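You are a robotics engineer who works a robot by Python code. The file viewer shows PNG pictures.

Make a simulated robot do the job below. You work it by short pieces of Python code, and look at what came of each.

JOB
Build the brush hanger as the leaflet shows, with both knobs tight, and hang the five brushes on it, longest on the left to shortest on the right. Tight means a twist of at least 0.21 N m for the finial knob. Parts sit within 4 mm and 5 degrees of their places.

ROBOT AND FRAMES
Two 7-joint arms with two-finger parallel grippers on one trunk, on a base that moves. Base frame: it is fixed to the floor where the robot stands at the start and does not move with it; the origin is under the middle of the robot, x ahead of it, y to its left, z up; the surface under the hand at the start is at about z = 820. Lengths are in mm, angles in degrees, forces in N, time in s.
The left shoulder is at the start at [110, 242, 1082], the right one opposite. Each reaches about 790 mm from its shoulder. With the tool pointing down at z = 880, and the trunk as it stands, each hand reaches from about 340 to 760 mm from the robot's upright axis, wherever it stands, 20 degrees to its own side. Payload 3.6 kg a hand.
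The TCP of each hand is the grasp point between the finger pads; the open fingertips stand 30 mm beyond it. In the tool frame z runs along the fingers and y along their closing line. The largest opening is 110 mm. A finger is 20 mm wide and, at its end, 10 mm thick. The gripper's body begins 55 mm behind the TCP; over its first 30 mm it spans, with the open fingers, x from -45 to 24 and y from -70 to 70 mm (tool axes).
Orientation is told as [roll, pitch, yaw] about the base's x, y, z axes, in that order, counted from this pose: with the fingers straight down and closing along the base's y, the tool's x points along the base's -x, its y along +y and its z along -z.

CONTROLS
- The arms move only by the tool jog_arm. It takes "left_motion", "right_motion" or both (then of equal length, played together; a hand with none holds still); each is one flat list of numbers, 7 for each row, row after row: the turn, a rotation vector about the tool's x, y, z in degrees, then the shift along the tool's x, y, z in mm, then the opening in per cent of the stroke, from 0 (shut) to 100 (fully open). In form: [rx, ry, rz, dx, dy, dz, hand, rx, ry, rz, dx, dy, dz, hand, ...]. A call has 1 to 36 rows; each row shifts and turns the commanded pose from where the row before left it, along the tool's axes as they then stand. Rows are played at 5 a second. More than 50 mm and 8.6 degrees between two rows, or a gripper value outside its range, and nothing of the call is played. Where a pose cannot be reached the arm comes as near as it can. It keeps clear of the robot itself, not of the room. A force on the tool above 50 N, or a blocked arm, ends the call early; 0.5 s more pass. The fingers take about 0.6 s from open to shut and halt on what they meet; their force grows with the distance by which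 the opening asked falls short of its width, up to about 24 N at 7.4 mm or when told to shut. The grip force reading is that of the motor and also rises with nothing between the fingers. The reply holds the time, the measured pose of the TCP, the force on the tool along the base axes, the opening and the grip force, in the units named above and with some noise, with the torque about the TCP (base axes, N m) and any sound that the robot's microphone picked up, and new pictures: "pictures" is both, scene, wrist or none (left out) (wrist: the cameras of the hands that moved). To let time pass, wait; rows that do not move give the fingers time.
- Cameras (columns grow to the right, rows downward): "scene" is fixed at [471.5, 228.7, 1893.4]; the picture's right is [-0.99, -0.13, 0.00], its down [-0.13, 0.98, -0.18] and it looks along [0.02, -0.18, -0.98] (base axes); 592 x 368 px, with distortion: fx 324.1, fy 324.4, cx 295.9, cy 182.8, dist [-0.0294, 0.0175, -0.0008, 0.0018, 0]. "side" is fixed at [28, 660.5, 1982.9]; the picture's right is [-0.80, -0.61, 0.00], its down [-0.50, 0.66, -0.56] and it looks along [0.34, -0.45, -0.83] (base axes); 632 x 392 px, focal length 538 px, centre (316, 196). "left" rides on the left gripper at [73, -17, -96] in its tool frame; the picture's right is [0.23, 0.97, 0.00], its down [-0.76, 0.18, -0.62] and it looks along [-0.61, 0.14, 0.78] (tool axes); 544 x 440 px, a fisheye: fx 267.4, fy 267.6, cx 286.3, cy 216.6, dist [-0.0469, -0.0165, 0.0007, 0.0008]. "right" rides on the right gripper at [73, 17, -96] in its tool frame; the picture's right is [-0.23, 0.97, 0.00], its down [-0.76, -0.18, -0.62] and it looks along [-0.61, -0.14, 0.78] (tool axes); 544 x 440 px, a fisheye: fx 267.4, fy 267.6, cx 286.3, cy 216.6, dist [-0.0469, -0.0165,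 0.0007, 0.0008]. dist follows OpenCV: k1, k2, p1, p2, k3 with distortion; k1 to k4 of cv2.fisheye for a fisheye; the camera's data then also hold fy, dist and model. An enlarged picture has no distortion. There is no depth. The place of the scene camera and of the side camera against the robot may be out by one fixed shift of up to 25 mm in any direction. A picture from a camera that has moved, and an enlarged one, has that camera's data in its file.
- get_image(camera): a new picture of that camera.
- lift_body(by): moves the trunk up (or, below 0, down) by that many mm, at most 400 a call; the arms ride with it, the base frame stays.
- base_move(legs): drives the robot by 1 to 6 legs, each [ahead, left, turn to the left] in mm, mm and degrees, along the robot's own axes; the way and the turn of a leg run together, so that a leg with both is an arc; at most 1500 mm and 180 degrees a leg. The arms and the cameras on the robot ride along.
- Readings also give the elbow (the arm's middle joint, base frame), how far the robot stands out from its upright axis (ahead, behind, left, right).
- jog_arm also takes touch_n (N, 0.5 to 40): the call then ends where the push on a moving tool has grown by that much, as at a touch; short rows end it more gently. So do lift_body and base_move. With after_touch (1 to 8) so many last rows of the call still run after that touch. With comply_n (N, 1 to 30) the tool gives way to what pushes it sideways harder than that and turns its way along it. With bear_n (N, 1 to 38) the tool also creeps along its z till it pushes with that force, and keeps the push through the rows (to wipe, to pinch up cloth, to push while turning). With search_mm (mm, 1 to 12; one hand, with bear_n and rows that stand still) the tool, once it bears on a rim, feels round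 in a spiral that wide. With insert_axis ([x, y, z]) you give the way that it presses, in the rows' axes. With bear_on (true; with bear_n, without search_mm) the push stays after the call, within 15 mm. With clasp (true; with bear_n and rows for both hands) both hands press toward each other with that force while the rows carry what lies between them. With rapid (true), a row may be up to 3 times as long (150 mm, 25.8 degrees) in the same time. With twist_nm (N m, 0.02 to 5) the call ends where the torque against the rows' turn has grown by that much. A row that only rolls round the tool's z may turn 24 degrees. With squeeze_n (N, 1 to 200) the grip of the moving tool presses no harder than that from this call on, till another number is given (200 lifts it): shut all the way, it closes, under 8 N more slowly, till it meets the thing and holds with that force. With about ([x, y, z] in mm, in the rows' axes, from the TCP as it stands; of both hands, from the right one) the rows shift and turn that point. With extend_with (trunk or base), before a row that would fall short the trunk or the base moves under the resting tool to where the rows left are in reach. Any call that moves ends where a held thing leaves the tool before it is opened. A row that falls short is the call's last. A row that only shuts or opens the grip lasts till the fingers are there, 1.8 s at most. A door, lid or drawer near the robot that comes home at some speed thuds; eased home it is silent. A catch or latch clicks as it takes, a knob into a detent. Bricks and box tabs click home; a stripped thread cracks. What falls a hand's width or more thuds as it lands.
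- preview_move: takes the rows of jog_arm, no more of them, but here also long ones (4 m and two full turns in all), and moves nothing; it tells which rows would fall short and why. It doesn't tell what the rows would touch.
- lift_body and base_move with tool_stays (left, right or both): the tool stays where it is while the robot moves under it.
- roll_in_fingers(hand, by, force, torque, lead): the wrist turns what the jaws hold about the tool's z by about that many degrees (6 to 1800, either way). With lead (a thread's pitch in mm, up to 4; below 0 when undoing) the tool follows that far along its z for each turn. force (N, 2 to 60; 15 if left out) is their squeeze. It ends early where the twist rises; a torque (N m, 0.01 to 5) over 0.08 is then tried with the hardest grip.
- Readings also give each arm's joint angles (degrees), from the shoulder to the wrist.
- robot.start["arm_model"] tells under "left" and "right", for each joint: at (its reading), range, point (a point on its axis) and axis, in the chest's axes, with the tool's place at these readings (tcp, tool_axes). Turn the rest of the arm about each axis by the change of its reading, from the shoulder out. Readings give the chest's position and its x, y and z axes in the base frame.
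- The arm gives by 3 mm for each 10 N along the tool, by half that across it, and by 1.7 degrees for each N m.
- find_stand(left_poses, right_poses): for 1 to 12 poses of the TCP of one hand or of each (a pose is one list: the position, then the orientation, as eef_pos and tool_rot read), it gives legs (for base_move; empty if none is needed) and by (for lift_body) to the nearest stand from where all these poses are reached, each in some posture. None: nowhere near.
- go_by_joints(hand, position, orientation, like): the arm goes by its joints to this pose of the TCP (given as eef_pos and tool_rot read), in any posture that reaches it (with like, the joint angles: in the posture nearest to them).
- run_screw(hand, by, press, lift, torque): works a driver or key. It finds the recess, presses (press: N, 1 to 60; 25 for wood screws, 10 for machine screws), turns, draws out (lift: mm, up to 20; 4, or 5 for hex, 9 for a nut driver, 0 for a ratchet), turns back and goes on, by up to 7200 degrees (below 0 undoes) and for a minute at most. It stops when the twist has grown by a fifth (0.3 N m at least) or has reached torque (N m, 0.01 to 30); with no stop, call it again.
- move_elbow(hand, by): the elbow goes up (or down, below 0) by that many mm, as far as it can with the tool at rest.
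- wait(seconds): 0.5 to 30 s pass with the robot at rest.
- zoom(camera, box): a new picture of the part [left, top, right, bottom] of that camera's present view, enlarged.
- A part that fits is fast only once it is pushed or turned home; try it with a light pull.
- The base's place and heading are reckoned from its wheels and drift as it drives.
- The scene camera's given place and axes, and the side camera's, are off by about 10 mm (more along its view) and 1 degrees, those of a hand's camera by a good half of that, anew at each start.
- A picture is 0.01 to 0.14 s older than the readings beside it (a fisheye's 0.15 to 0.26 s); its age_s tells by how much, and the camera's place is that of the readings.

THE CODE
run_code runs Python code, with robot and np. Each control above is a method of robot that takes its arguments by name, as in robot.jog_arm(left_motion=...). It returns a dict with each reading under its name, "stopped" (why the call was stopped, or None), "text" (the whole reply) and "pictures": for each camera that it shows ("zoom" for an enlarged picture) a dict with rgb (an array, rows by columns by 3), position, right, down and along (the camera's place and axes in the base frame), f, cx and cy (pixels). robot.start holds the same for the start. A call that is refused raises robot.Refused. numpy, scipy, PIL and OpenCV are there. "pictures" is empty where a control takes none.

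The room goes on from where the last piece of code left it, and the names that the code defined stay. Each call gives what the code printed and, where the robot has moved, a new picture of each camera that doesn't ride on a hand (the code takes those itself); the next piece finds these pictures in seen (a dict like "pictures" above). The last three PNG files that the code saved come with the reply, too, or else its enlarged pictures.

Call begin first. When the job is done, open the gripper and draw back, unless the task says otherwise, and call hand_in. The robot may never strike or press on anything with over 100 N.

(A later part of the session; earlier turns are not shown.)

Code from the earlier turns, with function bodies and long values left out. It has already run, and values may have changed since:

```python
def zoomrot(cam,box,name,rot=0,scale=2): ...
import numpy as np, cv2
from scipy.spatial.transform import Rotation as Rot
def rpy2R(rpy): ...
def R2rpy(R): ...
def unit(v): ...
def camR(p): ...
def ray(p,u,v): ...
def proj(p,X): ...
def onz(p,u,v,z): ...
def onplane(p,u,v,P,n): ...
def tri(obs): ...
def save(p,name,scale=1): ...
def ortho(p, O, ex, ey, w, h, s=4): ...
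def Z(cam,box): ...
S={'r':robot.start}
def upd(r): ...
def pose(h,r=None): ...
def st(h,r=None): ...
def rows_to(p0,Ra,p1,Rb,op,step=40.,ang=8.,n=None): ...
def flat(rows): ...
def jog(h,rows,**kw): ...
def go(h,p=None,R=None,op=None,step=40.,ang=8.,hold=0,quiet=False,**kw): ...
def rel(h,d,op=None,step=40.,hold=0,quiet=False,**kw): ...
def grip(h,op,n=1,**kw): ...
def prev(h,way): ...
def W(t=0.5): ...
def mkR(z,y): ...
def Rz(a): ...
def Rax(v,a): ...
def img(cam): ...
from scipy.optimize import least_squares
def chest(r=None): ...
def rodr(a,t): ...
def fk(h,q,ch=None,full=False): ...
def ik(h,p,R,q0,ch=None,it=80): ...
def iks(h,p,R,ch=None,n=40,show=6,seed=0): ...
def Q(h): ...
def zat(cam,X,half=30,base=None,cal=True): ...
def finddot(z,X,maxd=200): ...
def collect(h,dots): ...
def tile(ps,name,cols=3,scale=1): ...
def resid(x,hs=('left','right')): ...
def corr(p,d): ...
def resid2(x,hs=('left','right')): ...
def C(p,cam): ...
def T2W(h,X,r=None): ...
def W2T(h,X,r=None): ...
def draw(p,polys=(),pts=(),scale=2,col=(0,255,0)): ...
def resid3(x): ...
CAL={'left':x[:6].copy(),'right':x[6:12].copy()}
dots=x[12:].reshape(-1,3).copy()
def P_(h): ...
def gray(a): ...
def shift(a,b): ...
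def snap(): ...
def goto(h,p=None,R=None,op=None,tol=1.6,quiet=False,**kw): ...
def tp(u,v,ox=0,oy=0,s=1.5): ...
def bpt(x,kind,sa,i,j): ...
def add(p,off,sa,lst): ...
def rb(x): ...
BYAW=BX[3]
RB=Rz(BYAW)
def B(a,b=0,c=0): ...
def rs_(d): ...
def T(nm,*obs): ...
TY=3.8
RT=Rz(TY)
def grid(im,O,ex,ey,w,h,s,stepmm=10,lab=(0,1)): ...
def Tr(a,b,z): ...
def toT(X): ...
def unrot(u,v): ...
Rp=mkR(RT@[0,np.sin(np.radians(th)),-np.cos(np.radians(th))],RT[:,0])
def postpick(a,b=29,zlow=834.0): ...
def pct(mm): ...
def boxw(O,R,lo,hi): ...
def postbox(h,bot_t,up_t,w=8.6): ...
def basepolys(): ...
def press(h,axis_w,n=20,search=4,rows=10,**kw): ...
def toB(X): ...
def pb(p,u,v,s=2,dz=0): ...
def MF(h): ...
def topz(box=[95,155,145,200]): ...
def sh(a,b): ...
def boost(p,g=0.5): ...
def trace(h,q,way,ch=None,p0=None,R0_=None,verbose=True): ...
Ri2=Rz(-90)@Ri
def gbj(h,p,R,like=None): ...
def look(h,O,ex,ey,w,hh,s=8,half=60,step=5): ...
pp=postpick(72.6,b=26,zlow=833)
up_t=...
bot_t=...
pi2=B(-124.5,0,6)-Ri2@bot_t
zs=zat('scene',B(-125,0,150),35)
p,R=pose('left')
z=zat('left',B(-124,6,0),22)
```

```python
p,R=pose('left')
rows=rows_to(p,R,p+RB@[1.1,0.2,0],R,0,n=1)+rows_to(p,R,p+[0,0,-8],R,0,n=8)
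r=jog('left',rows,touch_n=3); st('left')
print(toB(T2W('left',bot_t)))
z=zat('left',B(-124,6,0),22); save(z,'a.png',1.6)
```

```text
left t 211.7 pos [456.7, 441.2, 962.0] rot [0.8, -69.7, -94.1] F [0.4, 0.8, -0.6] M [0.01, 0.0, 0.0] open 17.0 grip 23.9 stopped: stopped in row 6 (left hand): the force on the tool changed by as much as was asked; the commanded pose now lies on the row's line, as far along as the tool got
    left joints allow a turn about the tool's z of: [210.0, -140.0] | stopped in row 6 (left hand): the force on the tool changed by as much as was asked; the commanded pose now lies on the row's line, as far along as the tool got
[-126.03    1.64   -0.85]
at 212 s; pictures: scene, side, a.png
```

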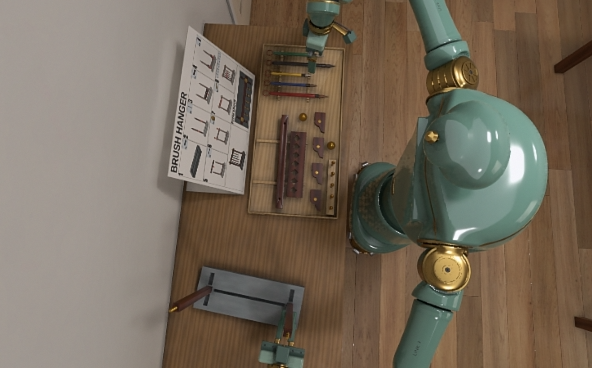

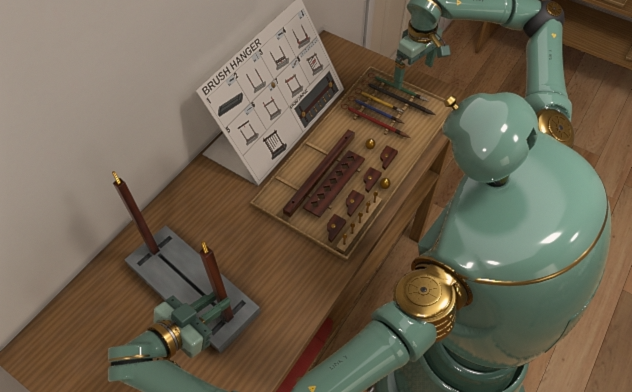

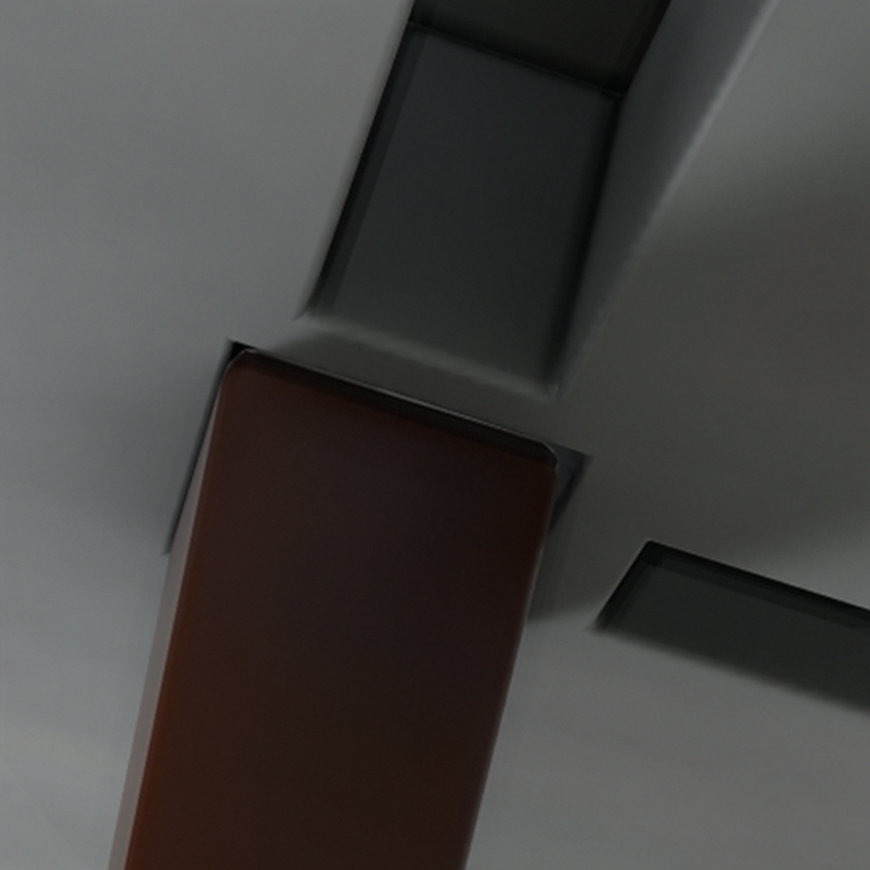

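```python
p,R=pose('left')
rows=rows_to(p,R,p+RB@[0.2,-1.3,0],R,0,n=1)+rows_to(p,R,p+[0,0,-10],R,0,n=8)
r=jog('left',rows,touch_n=4); st('left')
print(toB(T2W('left',bot_t)))
z=zat('left',B(-124,6,0),22); save(z,'a.png',1.6)
```

```text
left t 212.9 pos [456.9, 439.2, 962.9] rot [0.8, -69.4, -94.3] F [0.2, 1.3, -0.5] M [0.16, -0.04, -0.02] open 17.0 grip 23.5 stopped: stopped in row 4 (left hand): the force on the tool changed by as much as was asked; the commanded pose now lies on the row's line, as far along as the tool got
    left joints allow a turn about the tool's z of: [210.0, -140.0] | stopped in row 4 (left hand): the force on the tool changed by as much as was asked; the commanded pose now lies on the row's line, as far along as the tool got
[-125.77    0.24   -0.06]
at 213 s; pictures: scene, side, a.png
```

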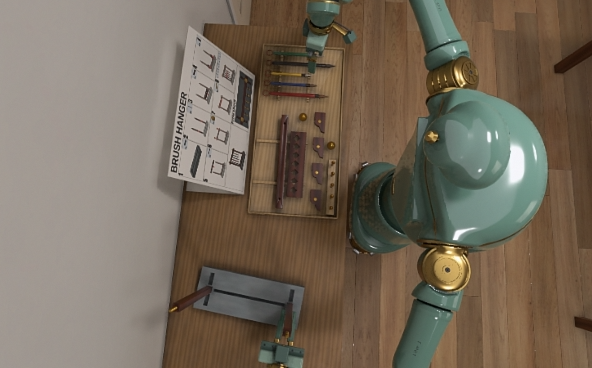

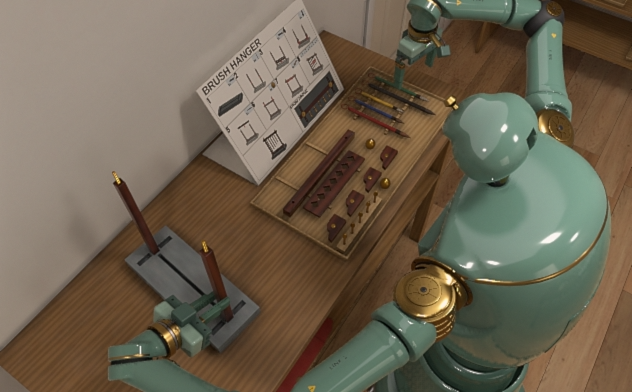

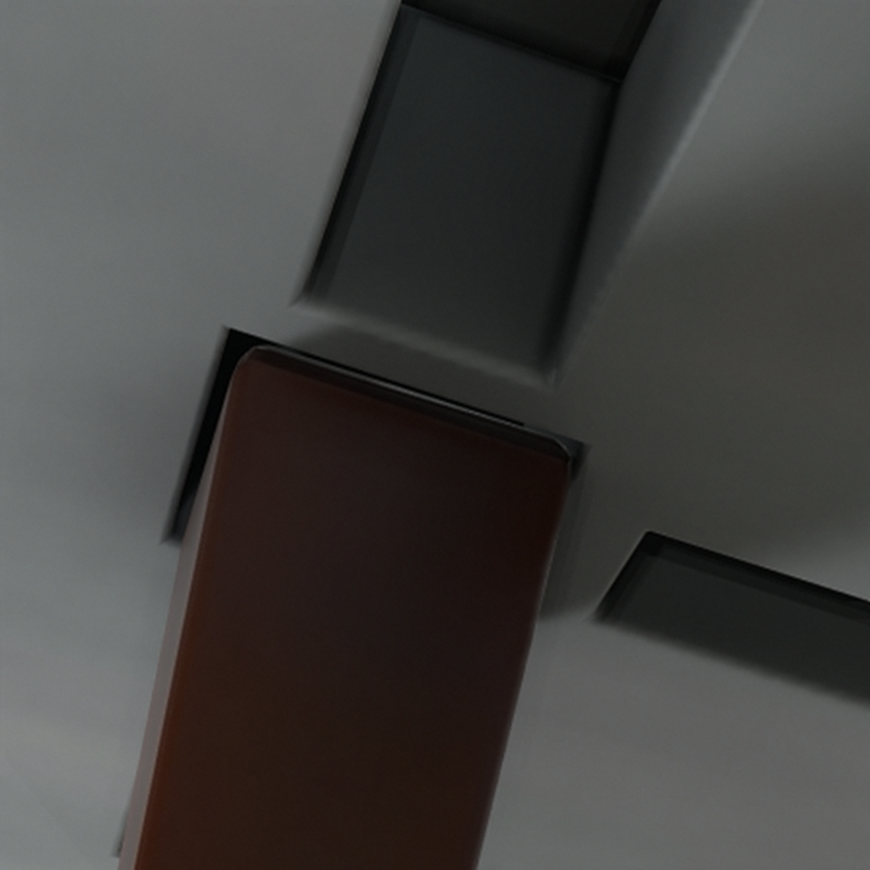

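```python
p,R=pose('left')
rows=rows_to(p,R,p+RB@[-0.9,0.6,-2],R,0,n=2)+rows_to(p,R,p+[0,0,-5],R,0,n=4)+[[0]*7]*2
r=jog('left',rows,touch_n=8); st('left'); print(MF('left'))
print(toB(T2W('left',bot_t)))
z=zat('left',B(-124,6,0),22); save(z,'a.png',1.6)
```

```text
left t 214.4 pos [455.0, 439.3, 962.0] rot [1.2, -69.7, -94.6] F [1.4, 0.1, -0.5] M [-0.02, -0.13, 0.04] open 17.0 grip 24.0 stopped: stopped in row 5 (left hand): the force on the tool changed by as much as was asked; the commanded pose now lies on the row's line, as far along as the tool got
    left joints allow a turn about the tool's z of: [210.0, -130.0] | stopped in row 5 (left hand): the force on the tool changed by as much as was asked; the commanded pose now lies on the row's line, as far along as the tool got
[ 1.4  0.1 -0.5]
[-127.38   -0.37   -0.85]
at 214 s; pictures: scene, side, a.png
```

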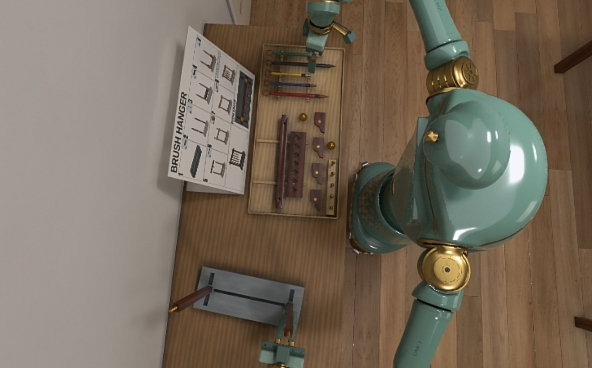

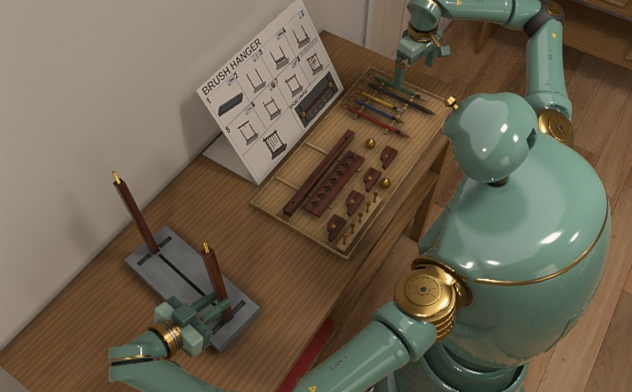

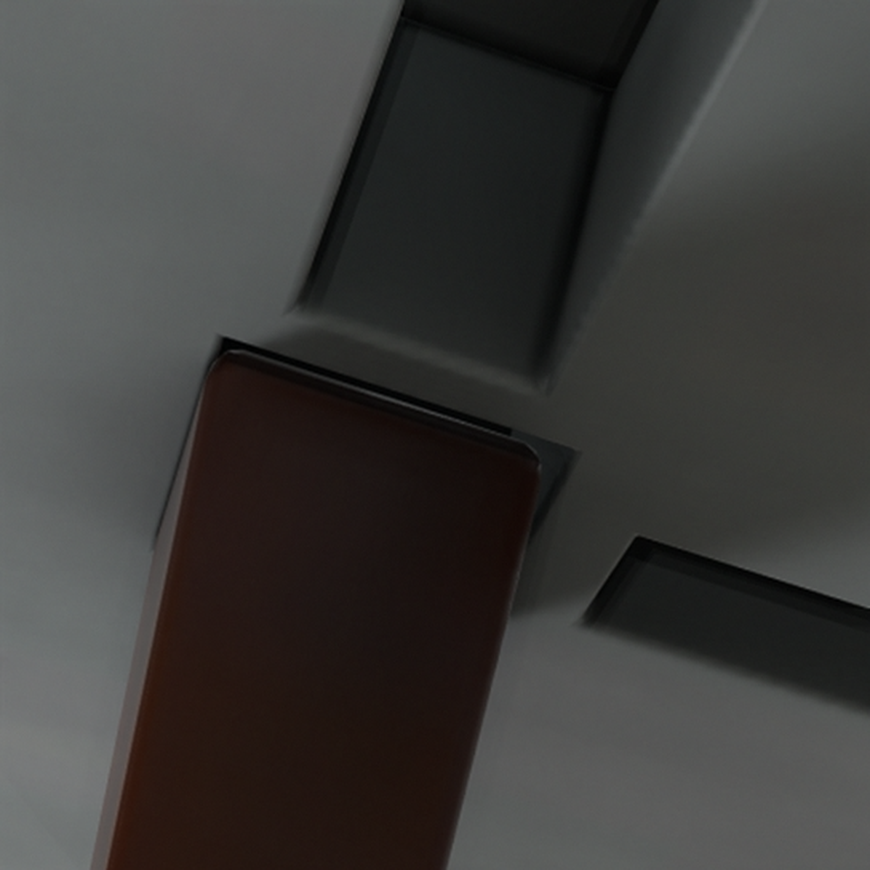

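```python
rel('left',RB@[0.7,0,0],quiet=True)
r=press('left',[0,0,-1],10,2,rows=8)
print(toB(T2W('left',bot_t)))
z=zat('left',B(-124,6,0),26); save(z,'a.png',1.6)
```

```text
left t 219.2 pos [456.4, 441.6, 939.8] rot [0.0, -70.9, -94.0] F [0.0, 0.3, 0.9] M [-0.08, -0.02, -0.02] open 17.0 grip 23.6 stopped: stopped in row 8 (left hand): it sank and bears again, or is held from two sides; the commanded pose is now the measured one
    left joints allow a turn about the tool's z of: [200.0, -140.0] | the left tool went since the first touch: [1.9, 1.2, -23.4] | stopped in row 8 (left hand): it sank and bears again, or is held from two sides; the commanded pose is now the measured one
[-127.14   -0.26  -22.58]
at 219 s; pictures: scene, side, a.png
```

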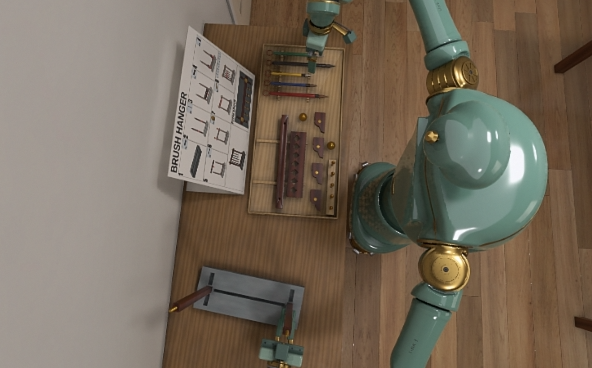

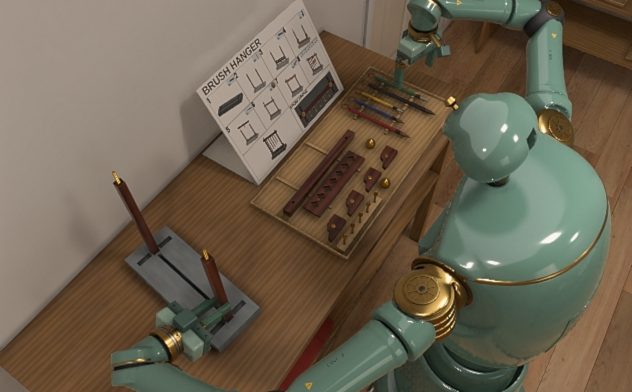

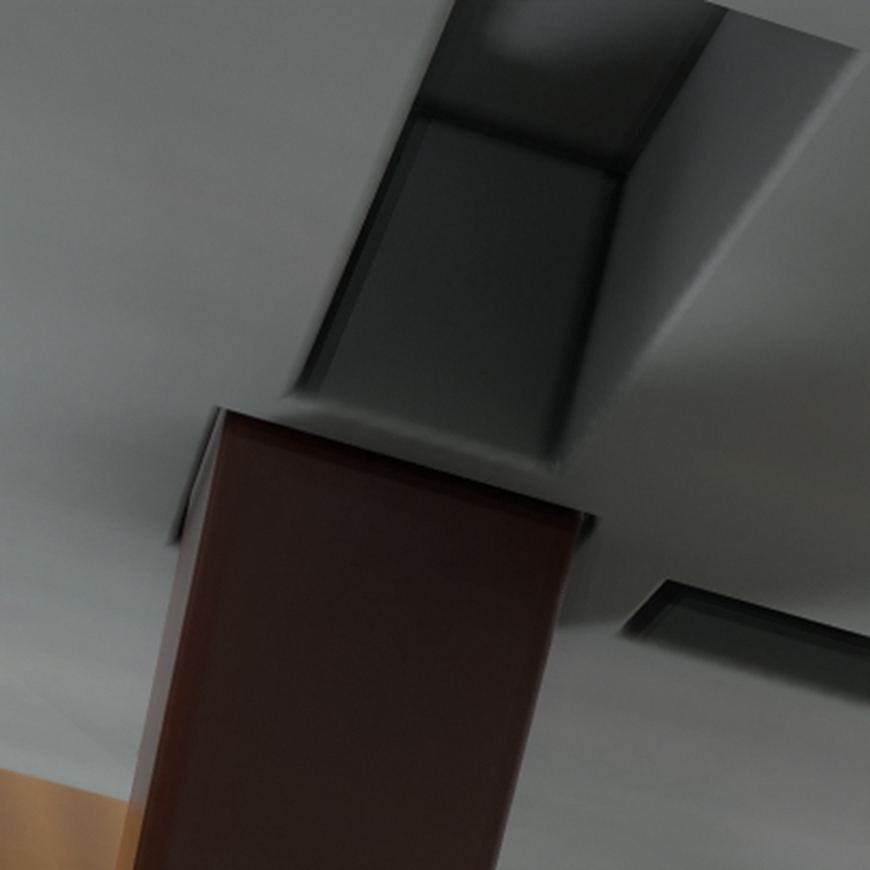

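```python
r=press('left',[0,0,-1],16,None,rows=10); print(MF('left'),toB(T2W('left',bot_t)))
def unload(h,n=5,tol=1.5):
    for i in range(n):
        W(0.5); F=MF(h)
        if np.linalg.norm(F+[0,0,0.5])<tol: break
        rel(h,np.clip((F+[0,0,0.5])*0.45,-8,8),quiet=True)
    print('unloaded',P_(h),MF(h))
unload('left')
grip('left',pct(40),n=2)
p,R=pose('left')
go('left',p+RB@[0,50,15],step=15)
zs=zat('scene',B(0,0,150),70); save(draw(zs,boxw(B(125,0,0),RB,[-8.8,-8.8,0],[8.8,8.8,273])+boxw(B(-125,0,0),RB,[-8.8,-8.8,0],[8.8,8.8,273])+basepolys()),'b.png')
```

```text
left t 221.4 pos [456.3, 442.0, 939.4] rot [1.0, -71.4, -94.7] F [-0.7, 0.8, 16.1] M [-0.18, 0.03, 0.03] open 17.0 grip 23.9 stopped: None
    left joints allow a turn about the tool's z of: [200.0, -140.0]
[-0.15  1.54 13.3 ] [-126.56   -0.83  -22.78]
unloaded [458.  440.8 939.6] [-0.53 -0.96 -1.35]
left t 223.8 pos [457.6, 441.6, 940.9] rot [-0.1, -70.5, -93.8] F [-0.7, 0.2, -0.7] M [-0.01, 0.0, -0.01] open 39.9 grip 0.0 stopped: None
    left joints allow a turn about the tool's z of: [200.0, -140.0]
left t 225.1 pos [459.8, 489.6, 954.5] rot [-0.1, -70.5, -93.8] F [-0.7, 0.4, -0.7] M [0.01, 0.01, 0.0] open 39.9 grip 0.1 stopped: None
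    left joints allow a turn about the tool's z of: [180.0, -160.0]
at 225 s; pictures: scene, side, b.png
```

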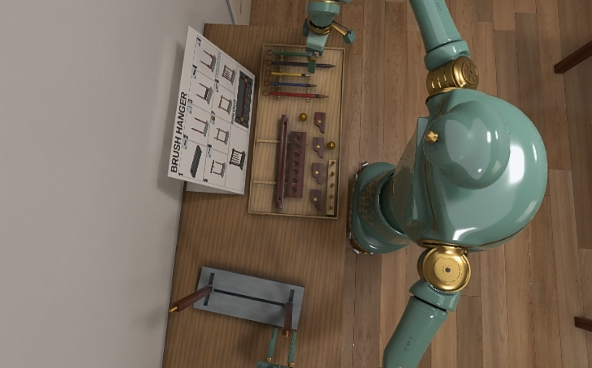

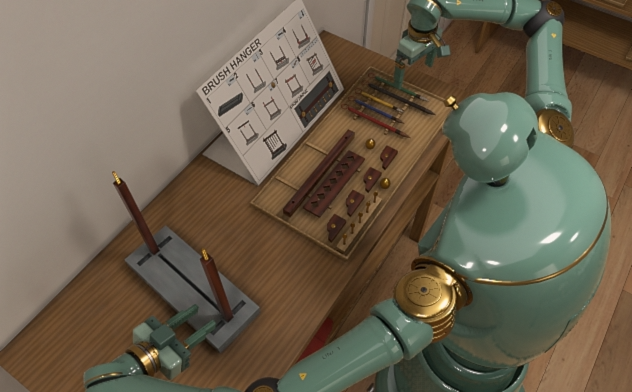

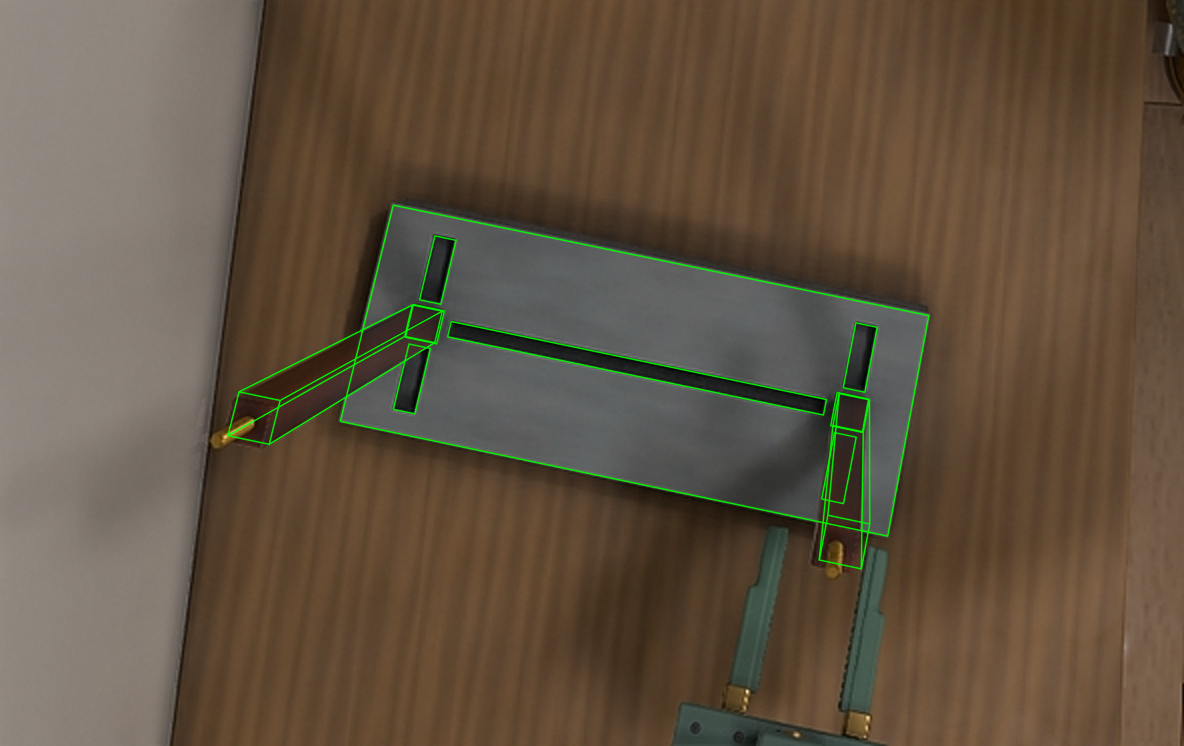

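```python
go('left',[430,560,1020],rpy2R([0,-20,-90]),step=30)
prev('left',[([380,600,1050],rpy2R([0,0,-60]))])
goto('left',[380,600,1050],rpy2R([0,0,-60]),op=100)
save(img('left'),'a.png',2)
save(Z('side',[200,250,430,392]),'b.png',1.5)
```

```text
left t 227.5 pos [432.2, 560.8, 1019.3] rot [0.6, -20.2, -90.0] F [0.1, 0.1, 0.7] M [-0.02, 0.0, -0.01] open 39.9 grip 0.0 stopped: None
    left joints allow a turn about the tool's z of: [200.0, -140.0]
every row is in reach
left t 230.4 pos [379.4, 600.7, 1051.0] rot [-0.2, 0.3, -60.0] F [-0.7, -0.2, 0.5] M [0.02, -0.02, -0.02] open 110.0 grip 0.1 stopped: None
    left joints allow a turn about the tool's z of: [240.0, -130.0]
at 230 s; pictures: scene, side, a.png, b.png
```

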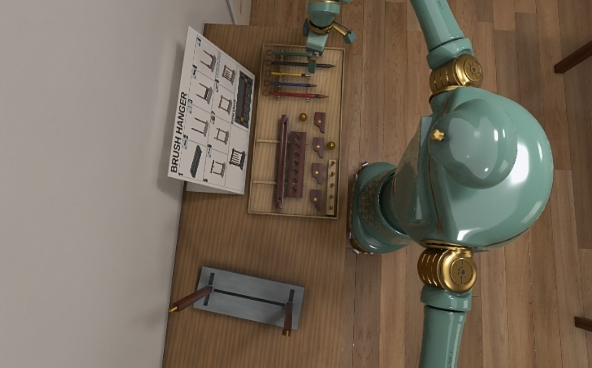

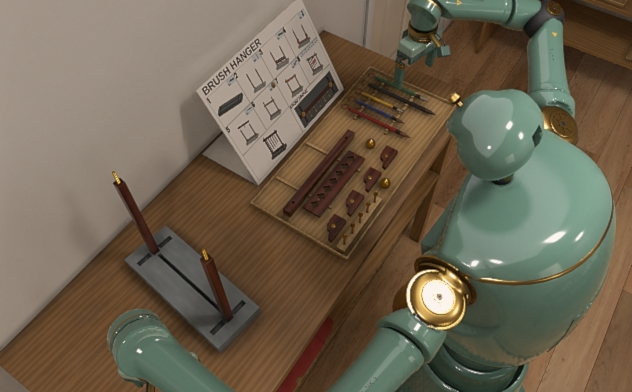

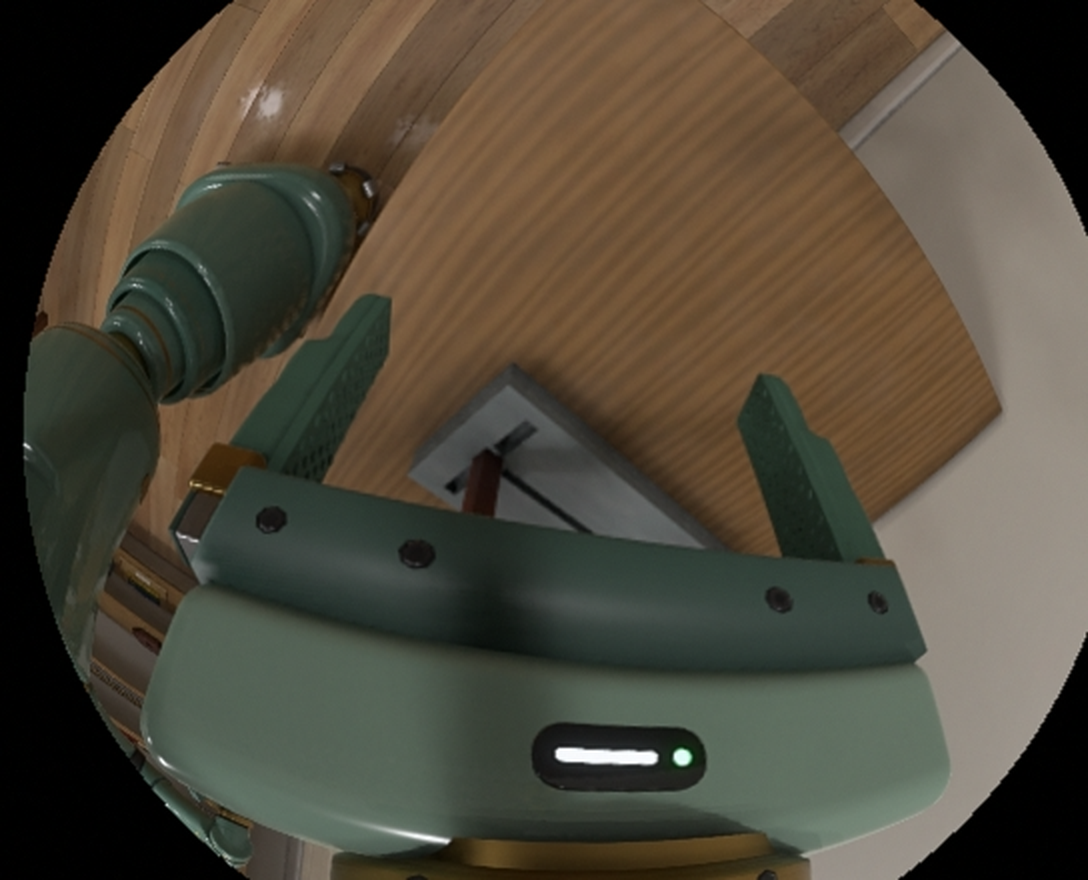

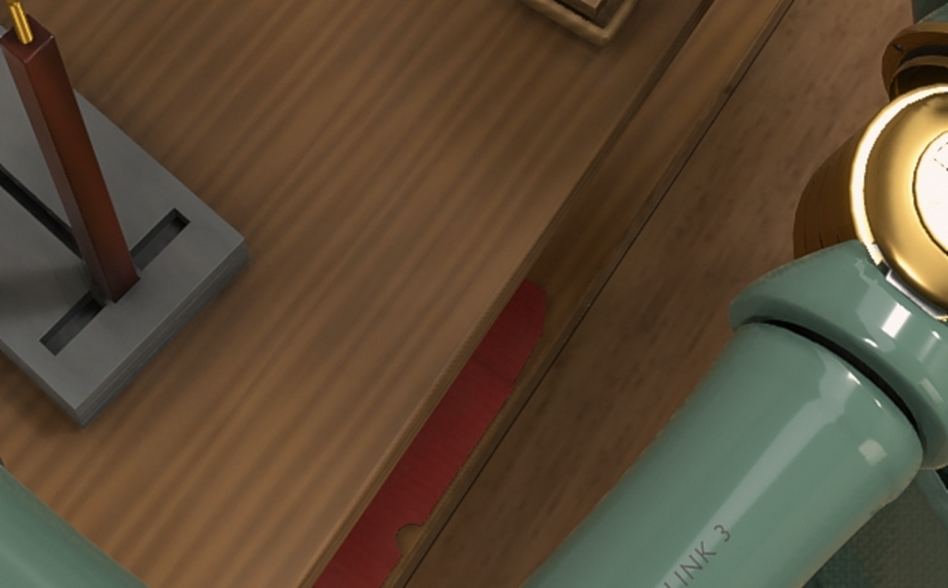

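```python
CH={}
def rec(): 
    r=S['r']; k=round(r['trunk travel left (down, up)'][0]+200); CH[-k]=(chest()[0]-np.array([*r['robot x, y, heading'][:2],0]),chest()[1]); print(-k,r['chest position'],r['chest axes'][0],r['stands out'],r['left_eef_pos'],r['right_eef_pos'],r['right_tool_rot'],r['stopped'])
rec()
for by in (100,100,100,-300,-70,70):
    upd(robot.lift_body(by=by)); rec()
```

```text
4 [84.8, 0.8, 1100.4] [0.9718, 0.0, -0.2358] [522.0, 270.0, 679.0, 580.0] [379.4, 600.7, 1051.0] [469.6, -329.1, 1019.1] [-0.3, 0.0, -10.0] None
114 [49.7, 0.3, 1198.5] [0.9904, 0.0, -0.138] [523.0, 270.0, 680.0, 566.0] [379.8, 599.5, 1149.4] [470.6, -330.5, 1119.4] [-0.3, 0.2, -10.0] None
211 [25.7, 0.4, 1294.9] [0.9976, 0.0, -0.069] [520.0, 270.0, 680.0, 555.0] [379.8, 599.3, 1250.0] [470.8, -329.9, 1217.8] [-0.2, -0.2, -9.8] None
311 [9.4, -0.3, 1396.1] [0.9997, 0.0, -0.0256] [520.0, 270.0, 680.0, 546.0] [379.8, 599.6, 1350.0] [470.3, -330.2, 1317.6] [-0.2, -0.1, -9.8] None
11 [85.7, 1.2, 1100.8] [0.9718, 0.0, -0.2359] [522.0, 270.0, 680.0, 581.0] [389.0, 600.4, 1039.0] [469.3, -331.1, 1019.5] [-0.2, -0.3, -9.8] None
-56 [116.4, -1.1, 1031.0] [0.9472, 0.0002, -0.3208] [522.0, 270.0, 679.0, 589.0] [389.6, 599.5, 969.6] [470.0, -330.6, 948.5] [-0.2, -0.3, -9.8] None
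14 [85.5, -0.1, 1100.5] [0.9714, -0.0001, -0.2373] [523.0, 270.0, 679.0, 578.0] [390.5, 598.1, 1039.5] [470.8, -329.1, 1018.7] [-0.3, 0.0, -9.9] None
at 243 s; pictures: scene, side
```

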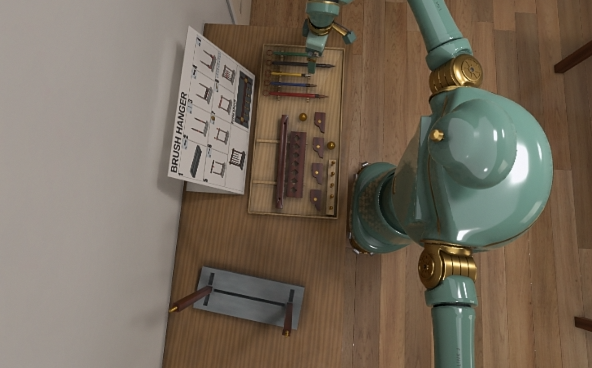

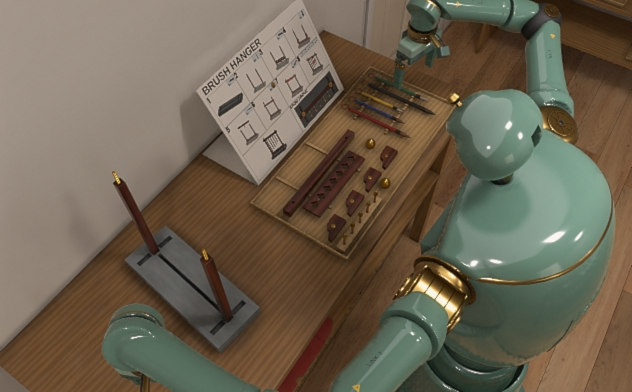

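```python
sc=C(img('scene'),'scene')
print('base front',onz(sc,349,205,120),onz(sc,349,205,30),'table edge',onz(sc,336,250,820),onz(sc,324,350,820))
REFs=[C(Z('scene',b),'scene') for b in([240,100,350,168],[240,152,350,220],[245,40,355,108],[190,255,310,335])]
goto('right',[440,-300,1050],rpy2R([0,0,-20]),quiet=True)
r=upd(robot.base_move(legs=[[10,400,0]])); print(r['text'])
```

```text
base front [194.83  -7.79 120.  ] [180.63 -20.04  30.  ] table edge [331.43 236.18 820.  ] [334.51 537.52 820.  ]
time: 248.4
left_eef_pos: [388.6, 1011.3, 1040.0]
left_tool_rot: [-1.7, 1.2, -59.6]
left_contact_force: [-0.7, 0.1, -1.0]
left_moment: [-0.06, 0.01, -0.01]
left_opening: 110.0
left_grip_force: 0.0
left_joint angles: [24.1, 109.2, -7.7, 85.5, -112.5, 119.4, 72.4]
left_elbow: [118.1, 946.9, 1198.0]
right_eef_pos: [449.1, 112.0, 1051.9]
right_tool_rot: [0.2, 0.0, -19.4]
right_contact_force: [0.7, -0.4, 0.3]
right_moment: [-0.01, 0.01, 0.0]
right_opening: 110.0
right_grip_force: 0.1
right_joint angles: [124.1, 63.8, -86.4, 115.4, -121.3, 133.6, -155.0]
right_elbow: [267.7, -99.5, 1155.5]
trunk travel left (down, up): [-213.0, 550.0]
robot x, y, heading: [4.5, 408.3, 0.7]
stands out: [494.0, 274.0, 680.0, 575.0]
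chest position: [91.9, 408.9, 1099.7]
chest axes: [[0.9716, 0.0085, -0.2366], [-0.0089, 1.0, -0.0006], [0.2365, 0.0027, 0.9716]]
at 248 s; pictures: scene, side, 492_zoom.png, 493_zoom.png, 494_zoom.png
```

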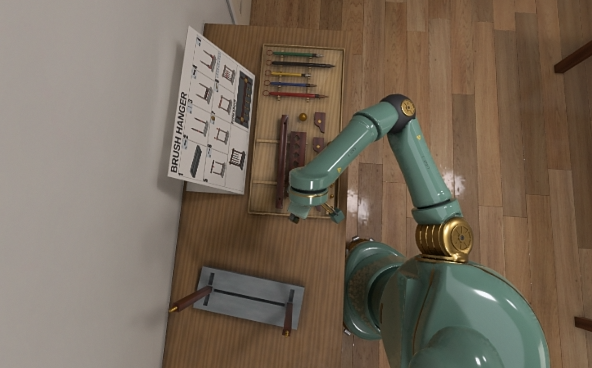

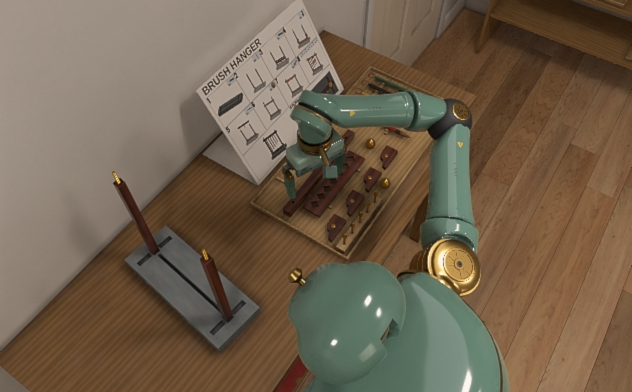

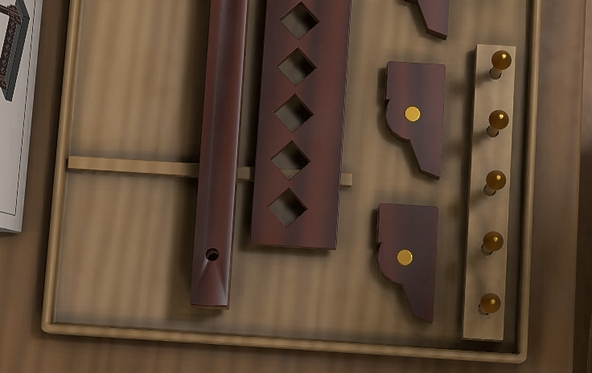

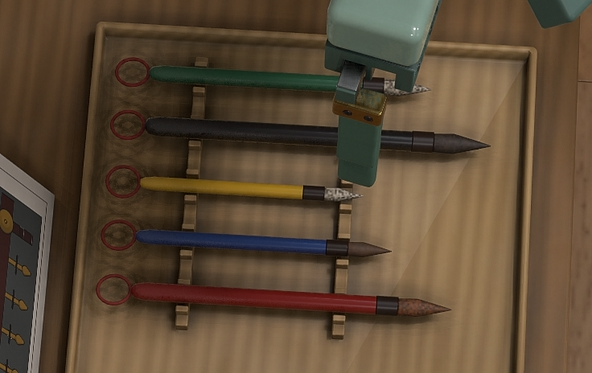

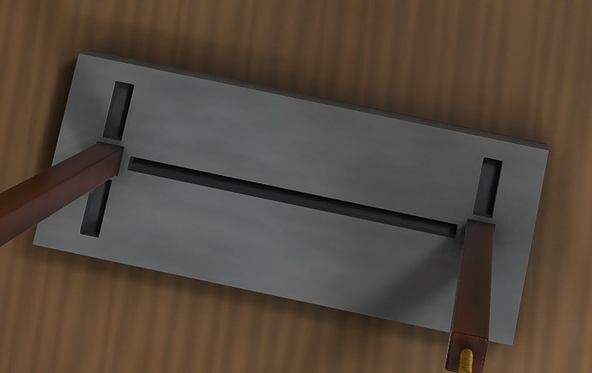

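```python
DRIFT=np.zeros(3)  # dx,dy,dyaw about DC
DC=np.array([500,200,0.])
def Dm(d=None):
    d=DRIFT if d is None else d; Rm=Rz(d[2]); return Rm,DC-Rm@DC+[d[0],d[1],0]
def pose(h,r=None):
    r=r or S['r']; Rm,t=Dm(); return Rm@np.array(r[h+'_eef_pos'],float)+t,Rm@rpy2R(r[h+'_tool_rot'])
def P_(h): return pose(h)[0]
def chest(r=None):
    r=r or S['r']; A=np.array(r['chest axes'],float).T; u,s,vt=np.linalg.svd(A); Rm,t=Dm(); return Rm@np.array(r['chest position'],float)+t,Rm@u@vt
def applyD(q,d=None):
    Rm,t=Dm(d); q=dict(q); q['position']=Rm@q['position']+t
    for k in('right','down','along'): q[k]=Rm@q[k]
    return q
def C(p,cam):
    q=corr(p,CAL[cam]) if cam in CAL else p
    if cam in('left','right'):
        raw={k:q[k] for k in('position','right','down','along')}; q=applyD(q); q['raw']=raw
    return q
def reD(q,d): return applyD({**q,**q['raw']},d)
def gbj(h,p,R,like=None):
    Rm,t=Dm(); p=Rm.T@(np.array(p)-t); R=Rm.T@R
    kw={} if like is None else {'like':[float(x) for x in like]}
    r=upd(robot.go_by_joints(hand=h,position=[float(x) for x in p],orientation=[float(x) for x in R2rpy(R)],**kw)); st(h,r); print(Q(h)); return r
def st(h,r=None):
    r=r or S['r']; p,R=pose(h,r)
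    print(h,'t',r['time'],'pos',np.round(p,1),'rot',np.round(R2rpy(R),1),'F',r[h+'_contact_force'],'M',r[h+'_moment'],'open',r[h+'_opening'],'grip',r[h+'_grip_force'],'stopped:',r['stopped'])
    extra=[l for l in r['text'].split('\n') if not any(l.startswith(k) for k in ('time','left_','right_','trunk travel','robot x','stands out','chest','left joints','right joints','stopped in'))]
    if extra: print('   ',' | '.join(extra))
def fitD(obs):
    global DRIFT
    def f(d):
        out=[]
        for q,uv,X in obs:
            o,dd=ray(reD(q,d),*uv); e=X-o; out.append(e-dd*(e@dd))
        return np.concatenate(out)
    s=least_squares(f,DRIFT.copy()); DRIFT=s.x; print('drift',DRIFT,'res',np.linalg.norm(s.fun.reshape(-1,3),axis=1))
obsD=[]
for p,o in (([470,0,980],[0,0,-20]),([470,-20,970],[0,0,-90])):
    goto('right',p,rpy2R(o),quiet=True)
    b=C(img('right'),'right')
    for i,X in enumerate(dots):
        u,v=proj(b,X)[0]
        if not(40<u<504 and 15<v<300): continue
        z=zat('right',X,35); d=finddot(z,X)
        if d is not None: obsD.append((z,d,X)); print(i,onz(z,*d,X[2])-X)
fitD(obsD); print(Q('right')); save(img('right'),'a.png',1.5)
```

```text
0 [-0.19  0.87  0.  ]
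1 [-0.52 -0.51  0.  ]
2 [-0.71 -1.34  0.  ]
0 [-0.6  -0.87  0.  ]
1 [-0.98 -0.28  0.  ]
3 [-1.84 -1.08  0.  ]
drift [ 2.22  0.25 -0.29] res [1.08 0.23 0.82 0.35 0.41 0.46]
[ 110.3   77.8  -85.7  106.  -129.4  124.7 -104.9]
at 254 s; pictures: scene, side, a.png
```

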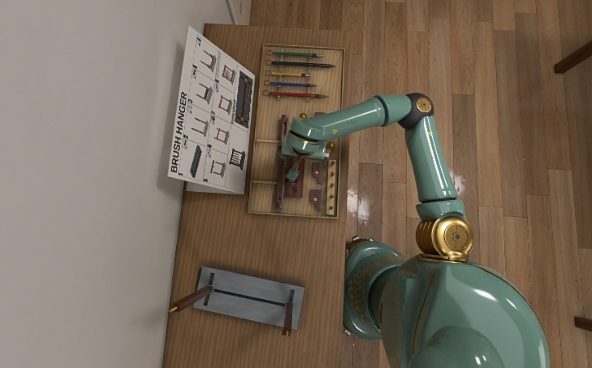

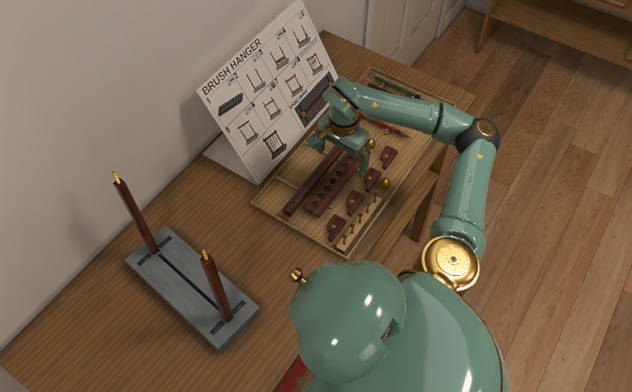

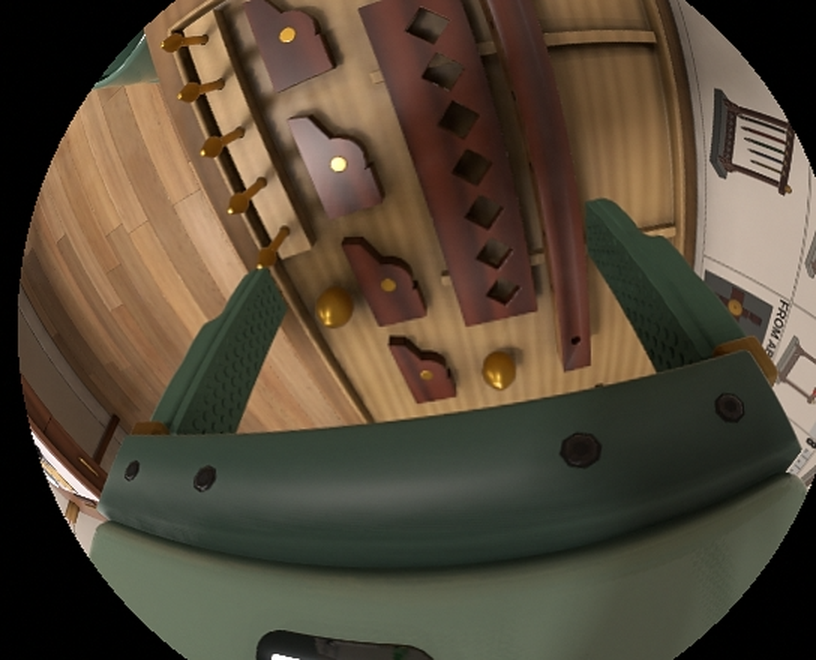

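```python
DRIFT=np.array([0.8,0.5,0.])
def chf(level,xyh=None):
    ks=np.array(sorted(CH)); xyh=S['r']['robot x, y, heading'] if xyh is None else xyh
    zs_=[CH[k][0][2] for k in ks]; xs=[CH[k][0][0] for k in ks]; ps=[np.degrees(np.arcsin(-CH[k][1][2,0])) for k in ks]
    from scipy.interpolate import interp1d
    o=np.argsort(zs_); zz=np.array(zs_)[o]; keep=np.r_[True,np.diff(zz)>10]
    f=lambda a: float(interp1d(zz[keep],np.array(a)[o][keep],fill_value='extrapolate')(1086.5+level))
    Rh=Rz(xyh[2]); return np.array([xyh[0],xyh[1],0])+Rh@[f(xs),0,1086.5+level],Rh@Rot.from_euler('y',f(ps),degrees=True).as_matrix()
print(chf(14),chest())
HO=np.array([470,410,1260.])
RhR=rpy2R([45,0,0]); RhL=rpy2R([-45,0,0])
ch2=chf(210)
print('R');iks('right',HO+[40,0,0]-25*RhR[:,2],RhR,ch2,n=60,show=12)
print('L');iks('left',HO-20*RhL[:,2],RhL,ch2,n=60,show=12)
Rpk=rpy2R([0,0,TY-90])
print(trace('right',Q('right'),[(Tr(-10,-60,862),Rpk),([470,100,1060],rpy2R([20,0,-45])),([500,200,1060],RhR)]))
print('L insert');iks('left',B(0,0,45),rpy2R([0,0,BYAW]),n=60,show=12);
```

```text
(array([  89.56,  409.04, 1100.5 ]), array([[ 0.97, -0.01,  0.24],
       [ 0.01,  1.  ,  0.  ],
       [-0.24,  0.  ,  0.97]])) (array([  91.5,  408.9, 1100.9]), array([[ 0.97, -0.01,  0.24],
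       [ 0.01,  1.  ,  0.  ],
       [-0.24, -0.  ,  0.97]]))
R
  margin 34 [  83.   22.  -50.   85.  130. -102.   94.] elbow [ 349.   73. 1258.]
  margin 32 [ 86.  24. -56.  85. 132. -97.  91.] elbow [ 347.   64. 1272.]
  margin 29 [ 92.  27. -65.  85. 135. -89.  86.] elbow [ 343.   51. 1298.]
  margin 24 [  88.   26.  -59.   85. -104.   94. -148.] elbow [ 346.   59. 1281.]
  margin 23 [  85.   24.  -54.   85. -109.   99. -149.] elbow [ 348.   66. 1268.]
  margin 23 [  84.   23.  -53.   85. -111.  100. -149.] elbow [ 348.   69. 1264.]
  margin 22 [  84.   23.  -51.   85. -112.  101. -150.] elbow [ 349.   71. 1260.]
  margin 21 [  81.   21.  -47.   85. -118.  106. -151.] elbow [ 350.   80. 1249.]
  margin 20 [  80.   20.  -45.   85. -119.  107. -152.] elbow [ 350.   83. 1245.]
  margin 18 [  78.   18.  -41.   85. -126.  112. -154.] elbow [ 351.   95. 1234.]
  margin 16 [ 121.   29. -109.   85.  -50.   62. -156.] elbow [ 314.   45. 1417.]
  margin 13 [  74.   13.  -33.   85. -137.  122. -159.] elbow [ 351.  116. 1216.]
L
  margin 34 [ 85.  26. -56.  95. 130. -95.  96.] elbow [ 334.  770. 1265.]
  margin 32 [  87.   28.  -59.   95. -103.   91. -140.] elbow [ 333.  776. 1275.]
  margin 31 [  85.   27.  -57.   95. -105.   94. -141.] elbow [ 334.  772. 1269.]
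  margin 30 [ 92.  30. -67.  95. 134. -84.  89.] elbow [ 329.  787. 1300.]
  margin 29 [  81.   24.  -50.   95. -113.  100. -143.] elbow [ 337.  760. 1249.]
  margin 27 [  79.   22.  -46.   95. -118.  105. -145.] elbow [ 338.  750. 1236.]
  margin 27 [  78.   22.  -46.   95. -118.  105. -145.] elbow [ 338.  749. 1235.]
  margin 24 [  75.   18.  -40.   95. -126.  113. -148.] elbow [ 339.  733. 1218.]
  margin 24 [  75.   18.  -40.   95. -126.  113. -148.] elbow [ 339.  733. 1218.]
  margin 22 [ 124.   31. -111.   95.  -49.   56. -150.] elbow [ 295.  788. 1428.]
  margin 18 [  71.   13.  -33.   95. -137.  122. -154.] elbow [ 339.  710. 1199.]
  margin 17 [  71.   12.  -32.   95. -139.  124. -155.] elbow [ 339.  706. 1197.]
    [494. -61. 862.] [  96.   77.  -89.   96. -124.  101. -106.] 0.1 elbow [ 214. -129. 1084.]
    [ 470  100 1060] [ 115.   74.  -75.  118. -111.  111. -124.] 0.0 elbow [ 225. -124. 1126.]
    [ 500  200 1060] [ 102.   63.  -70.  105.  -81.   91. -163.] 0.0 elbow [ 280.  -98. 1101.]
(True, np.float64(8.979525657318021), array([ 101.81,   63.28,  -69.51,  104.86,  -80.66,   91.47, -163.02]))
L insert
  margin 26 [  92.    3.  -72.   68.  117. -126.  102.] elbow [ 417.  644. 1041.]
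  margin 26 [  89.    3.  -68.   68.  116. -131.  103.] elbow [ 414.  640. 1030.]
  margin 21 [ 111.    4. -104.   68. -107.   96. -151.] elbow [ 420.  647. 1131.]
  margin 18 [ 106.    5.  -96.   68. -117.  103. -154.] elbow [ 421.  651. 1108.]
  margin 17 [ 125.   -3. -130.   68.  -73.   76. -151.] elbow [ 404.  614. 1194.]
  margin 11 [ 128.   -6. -136.   68.  -63.   72. -153.] elbow [ 397.  600. 1207.]
  margin 9 [  96.    4.  -79.   68. -142.  120. -163.] elbow [ 419.  649. 1059.]
  margin 9 [  96.    4.  -78.   68. -142.  120. -163.] elbow [ 419.  649. 1058.]
  margin 6 [ 78.  -5. -46.  68. 155. 158. 159.] elbow [395. 605. 979.]
  margin 6 [  93.    4.  -75.   68. -148.  124. -166.] elbow [ 418.  647. 1048.]
  margin 6 [  93.    4.  -74.   68. -149.  124. -166.] elbow [ 417.  646. 1046.]
  margin 5 [  92.    3.  -72.   68. -152.  126. -167.] elbow [ 417.  645. 1042.]
at 254 s; pictures: none, as the robot has not moved
```

```python
goto('right',Tr(-10,-62,900),Rpk,op=pct(55))
im,z=look('right',Tr(-10,-25,840.6),RT[:,0],-RT[:,1],110,90,9,half=90)
save(im,'a.png'); print(toT(P_('right')))
print(toT(onz(z,*proj(z,Tr(-10,-25,840.6))[0],856)))
```

```text
right t 256.9 pos [496.  -61.5 901.2] rot [  0.1   0.  -86.3] F [0.6, -0.9, -0.6] M [-0.01, 0.01, -0.03] open 54.9 grip 0.1 stopped: None
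[ -8.07 -61.1  901.2 ]
[ -8.45 -22.08 856.  ]
at 257 s; pictures: scene, side, a.png
```

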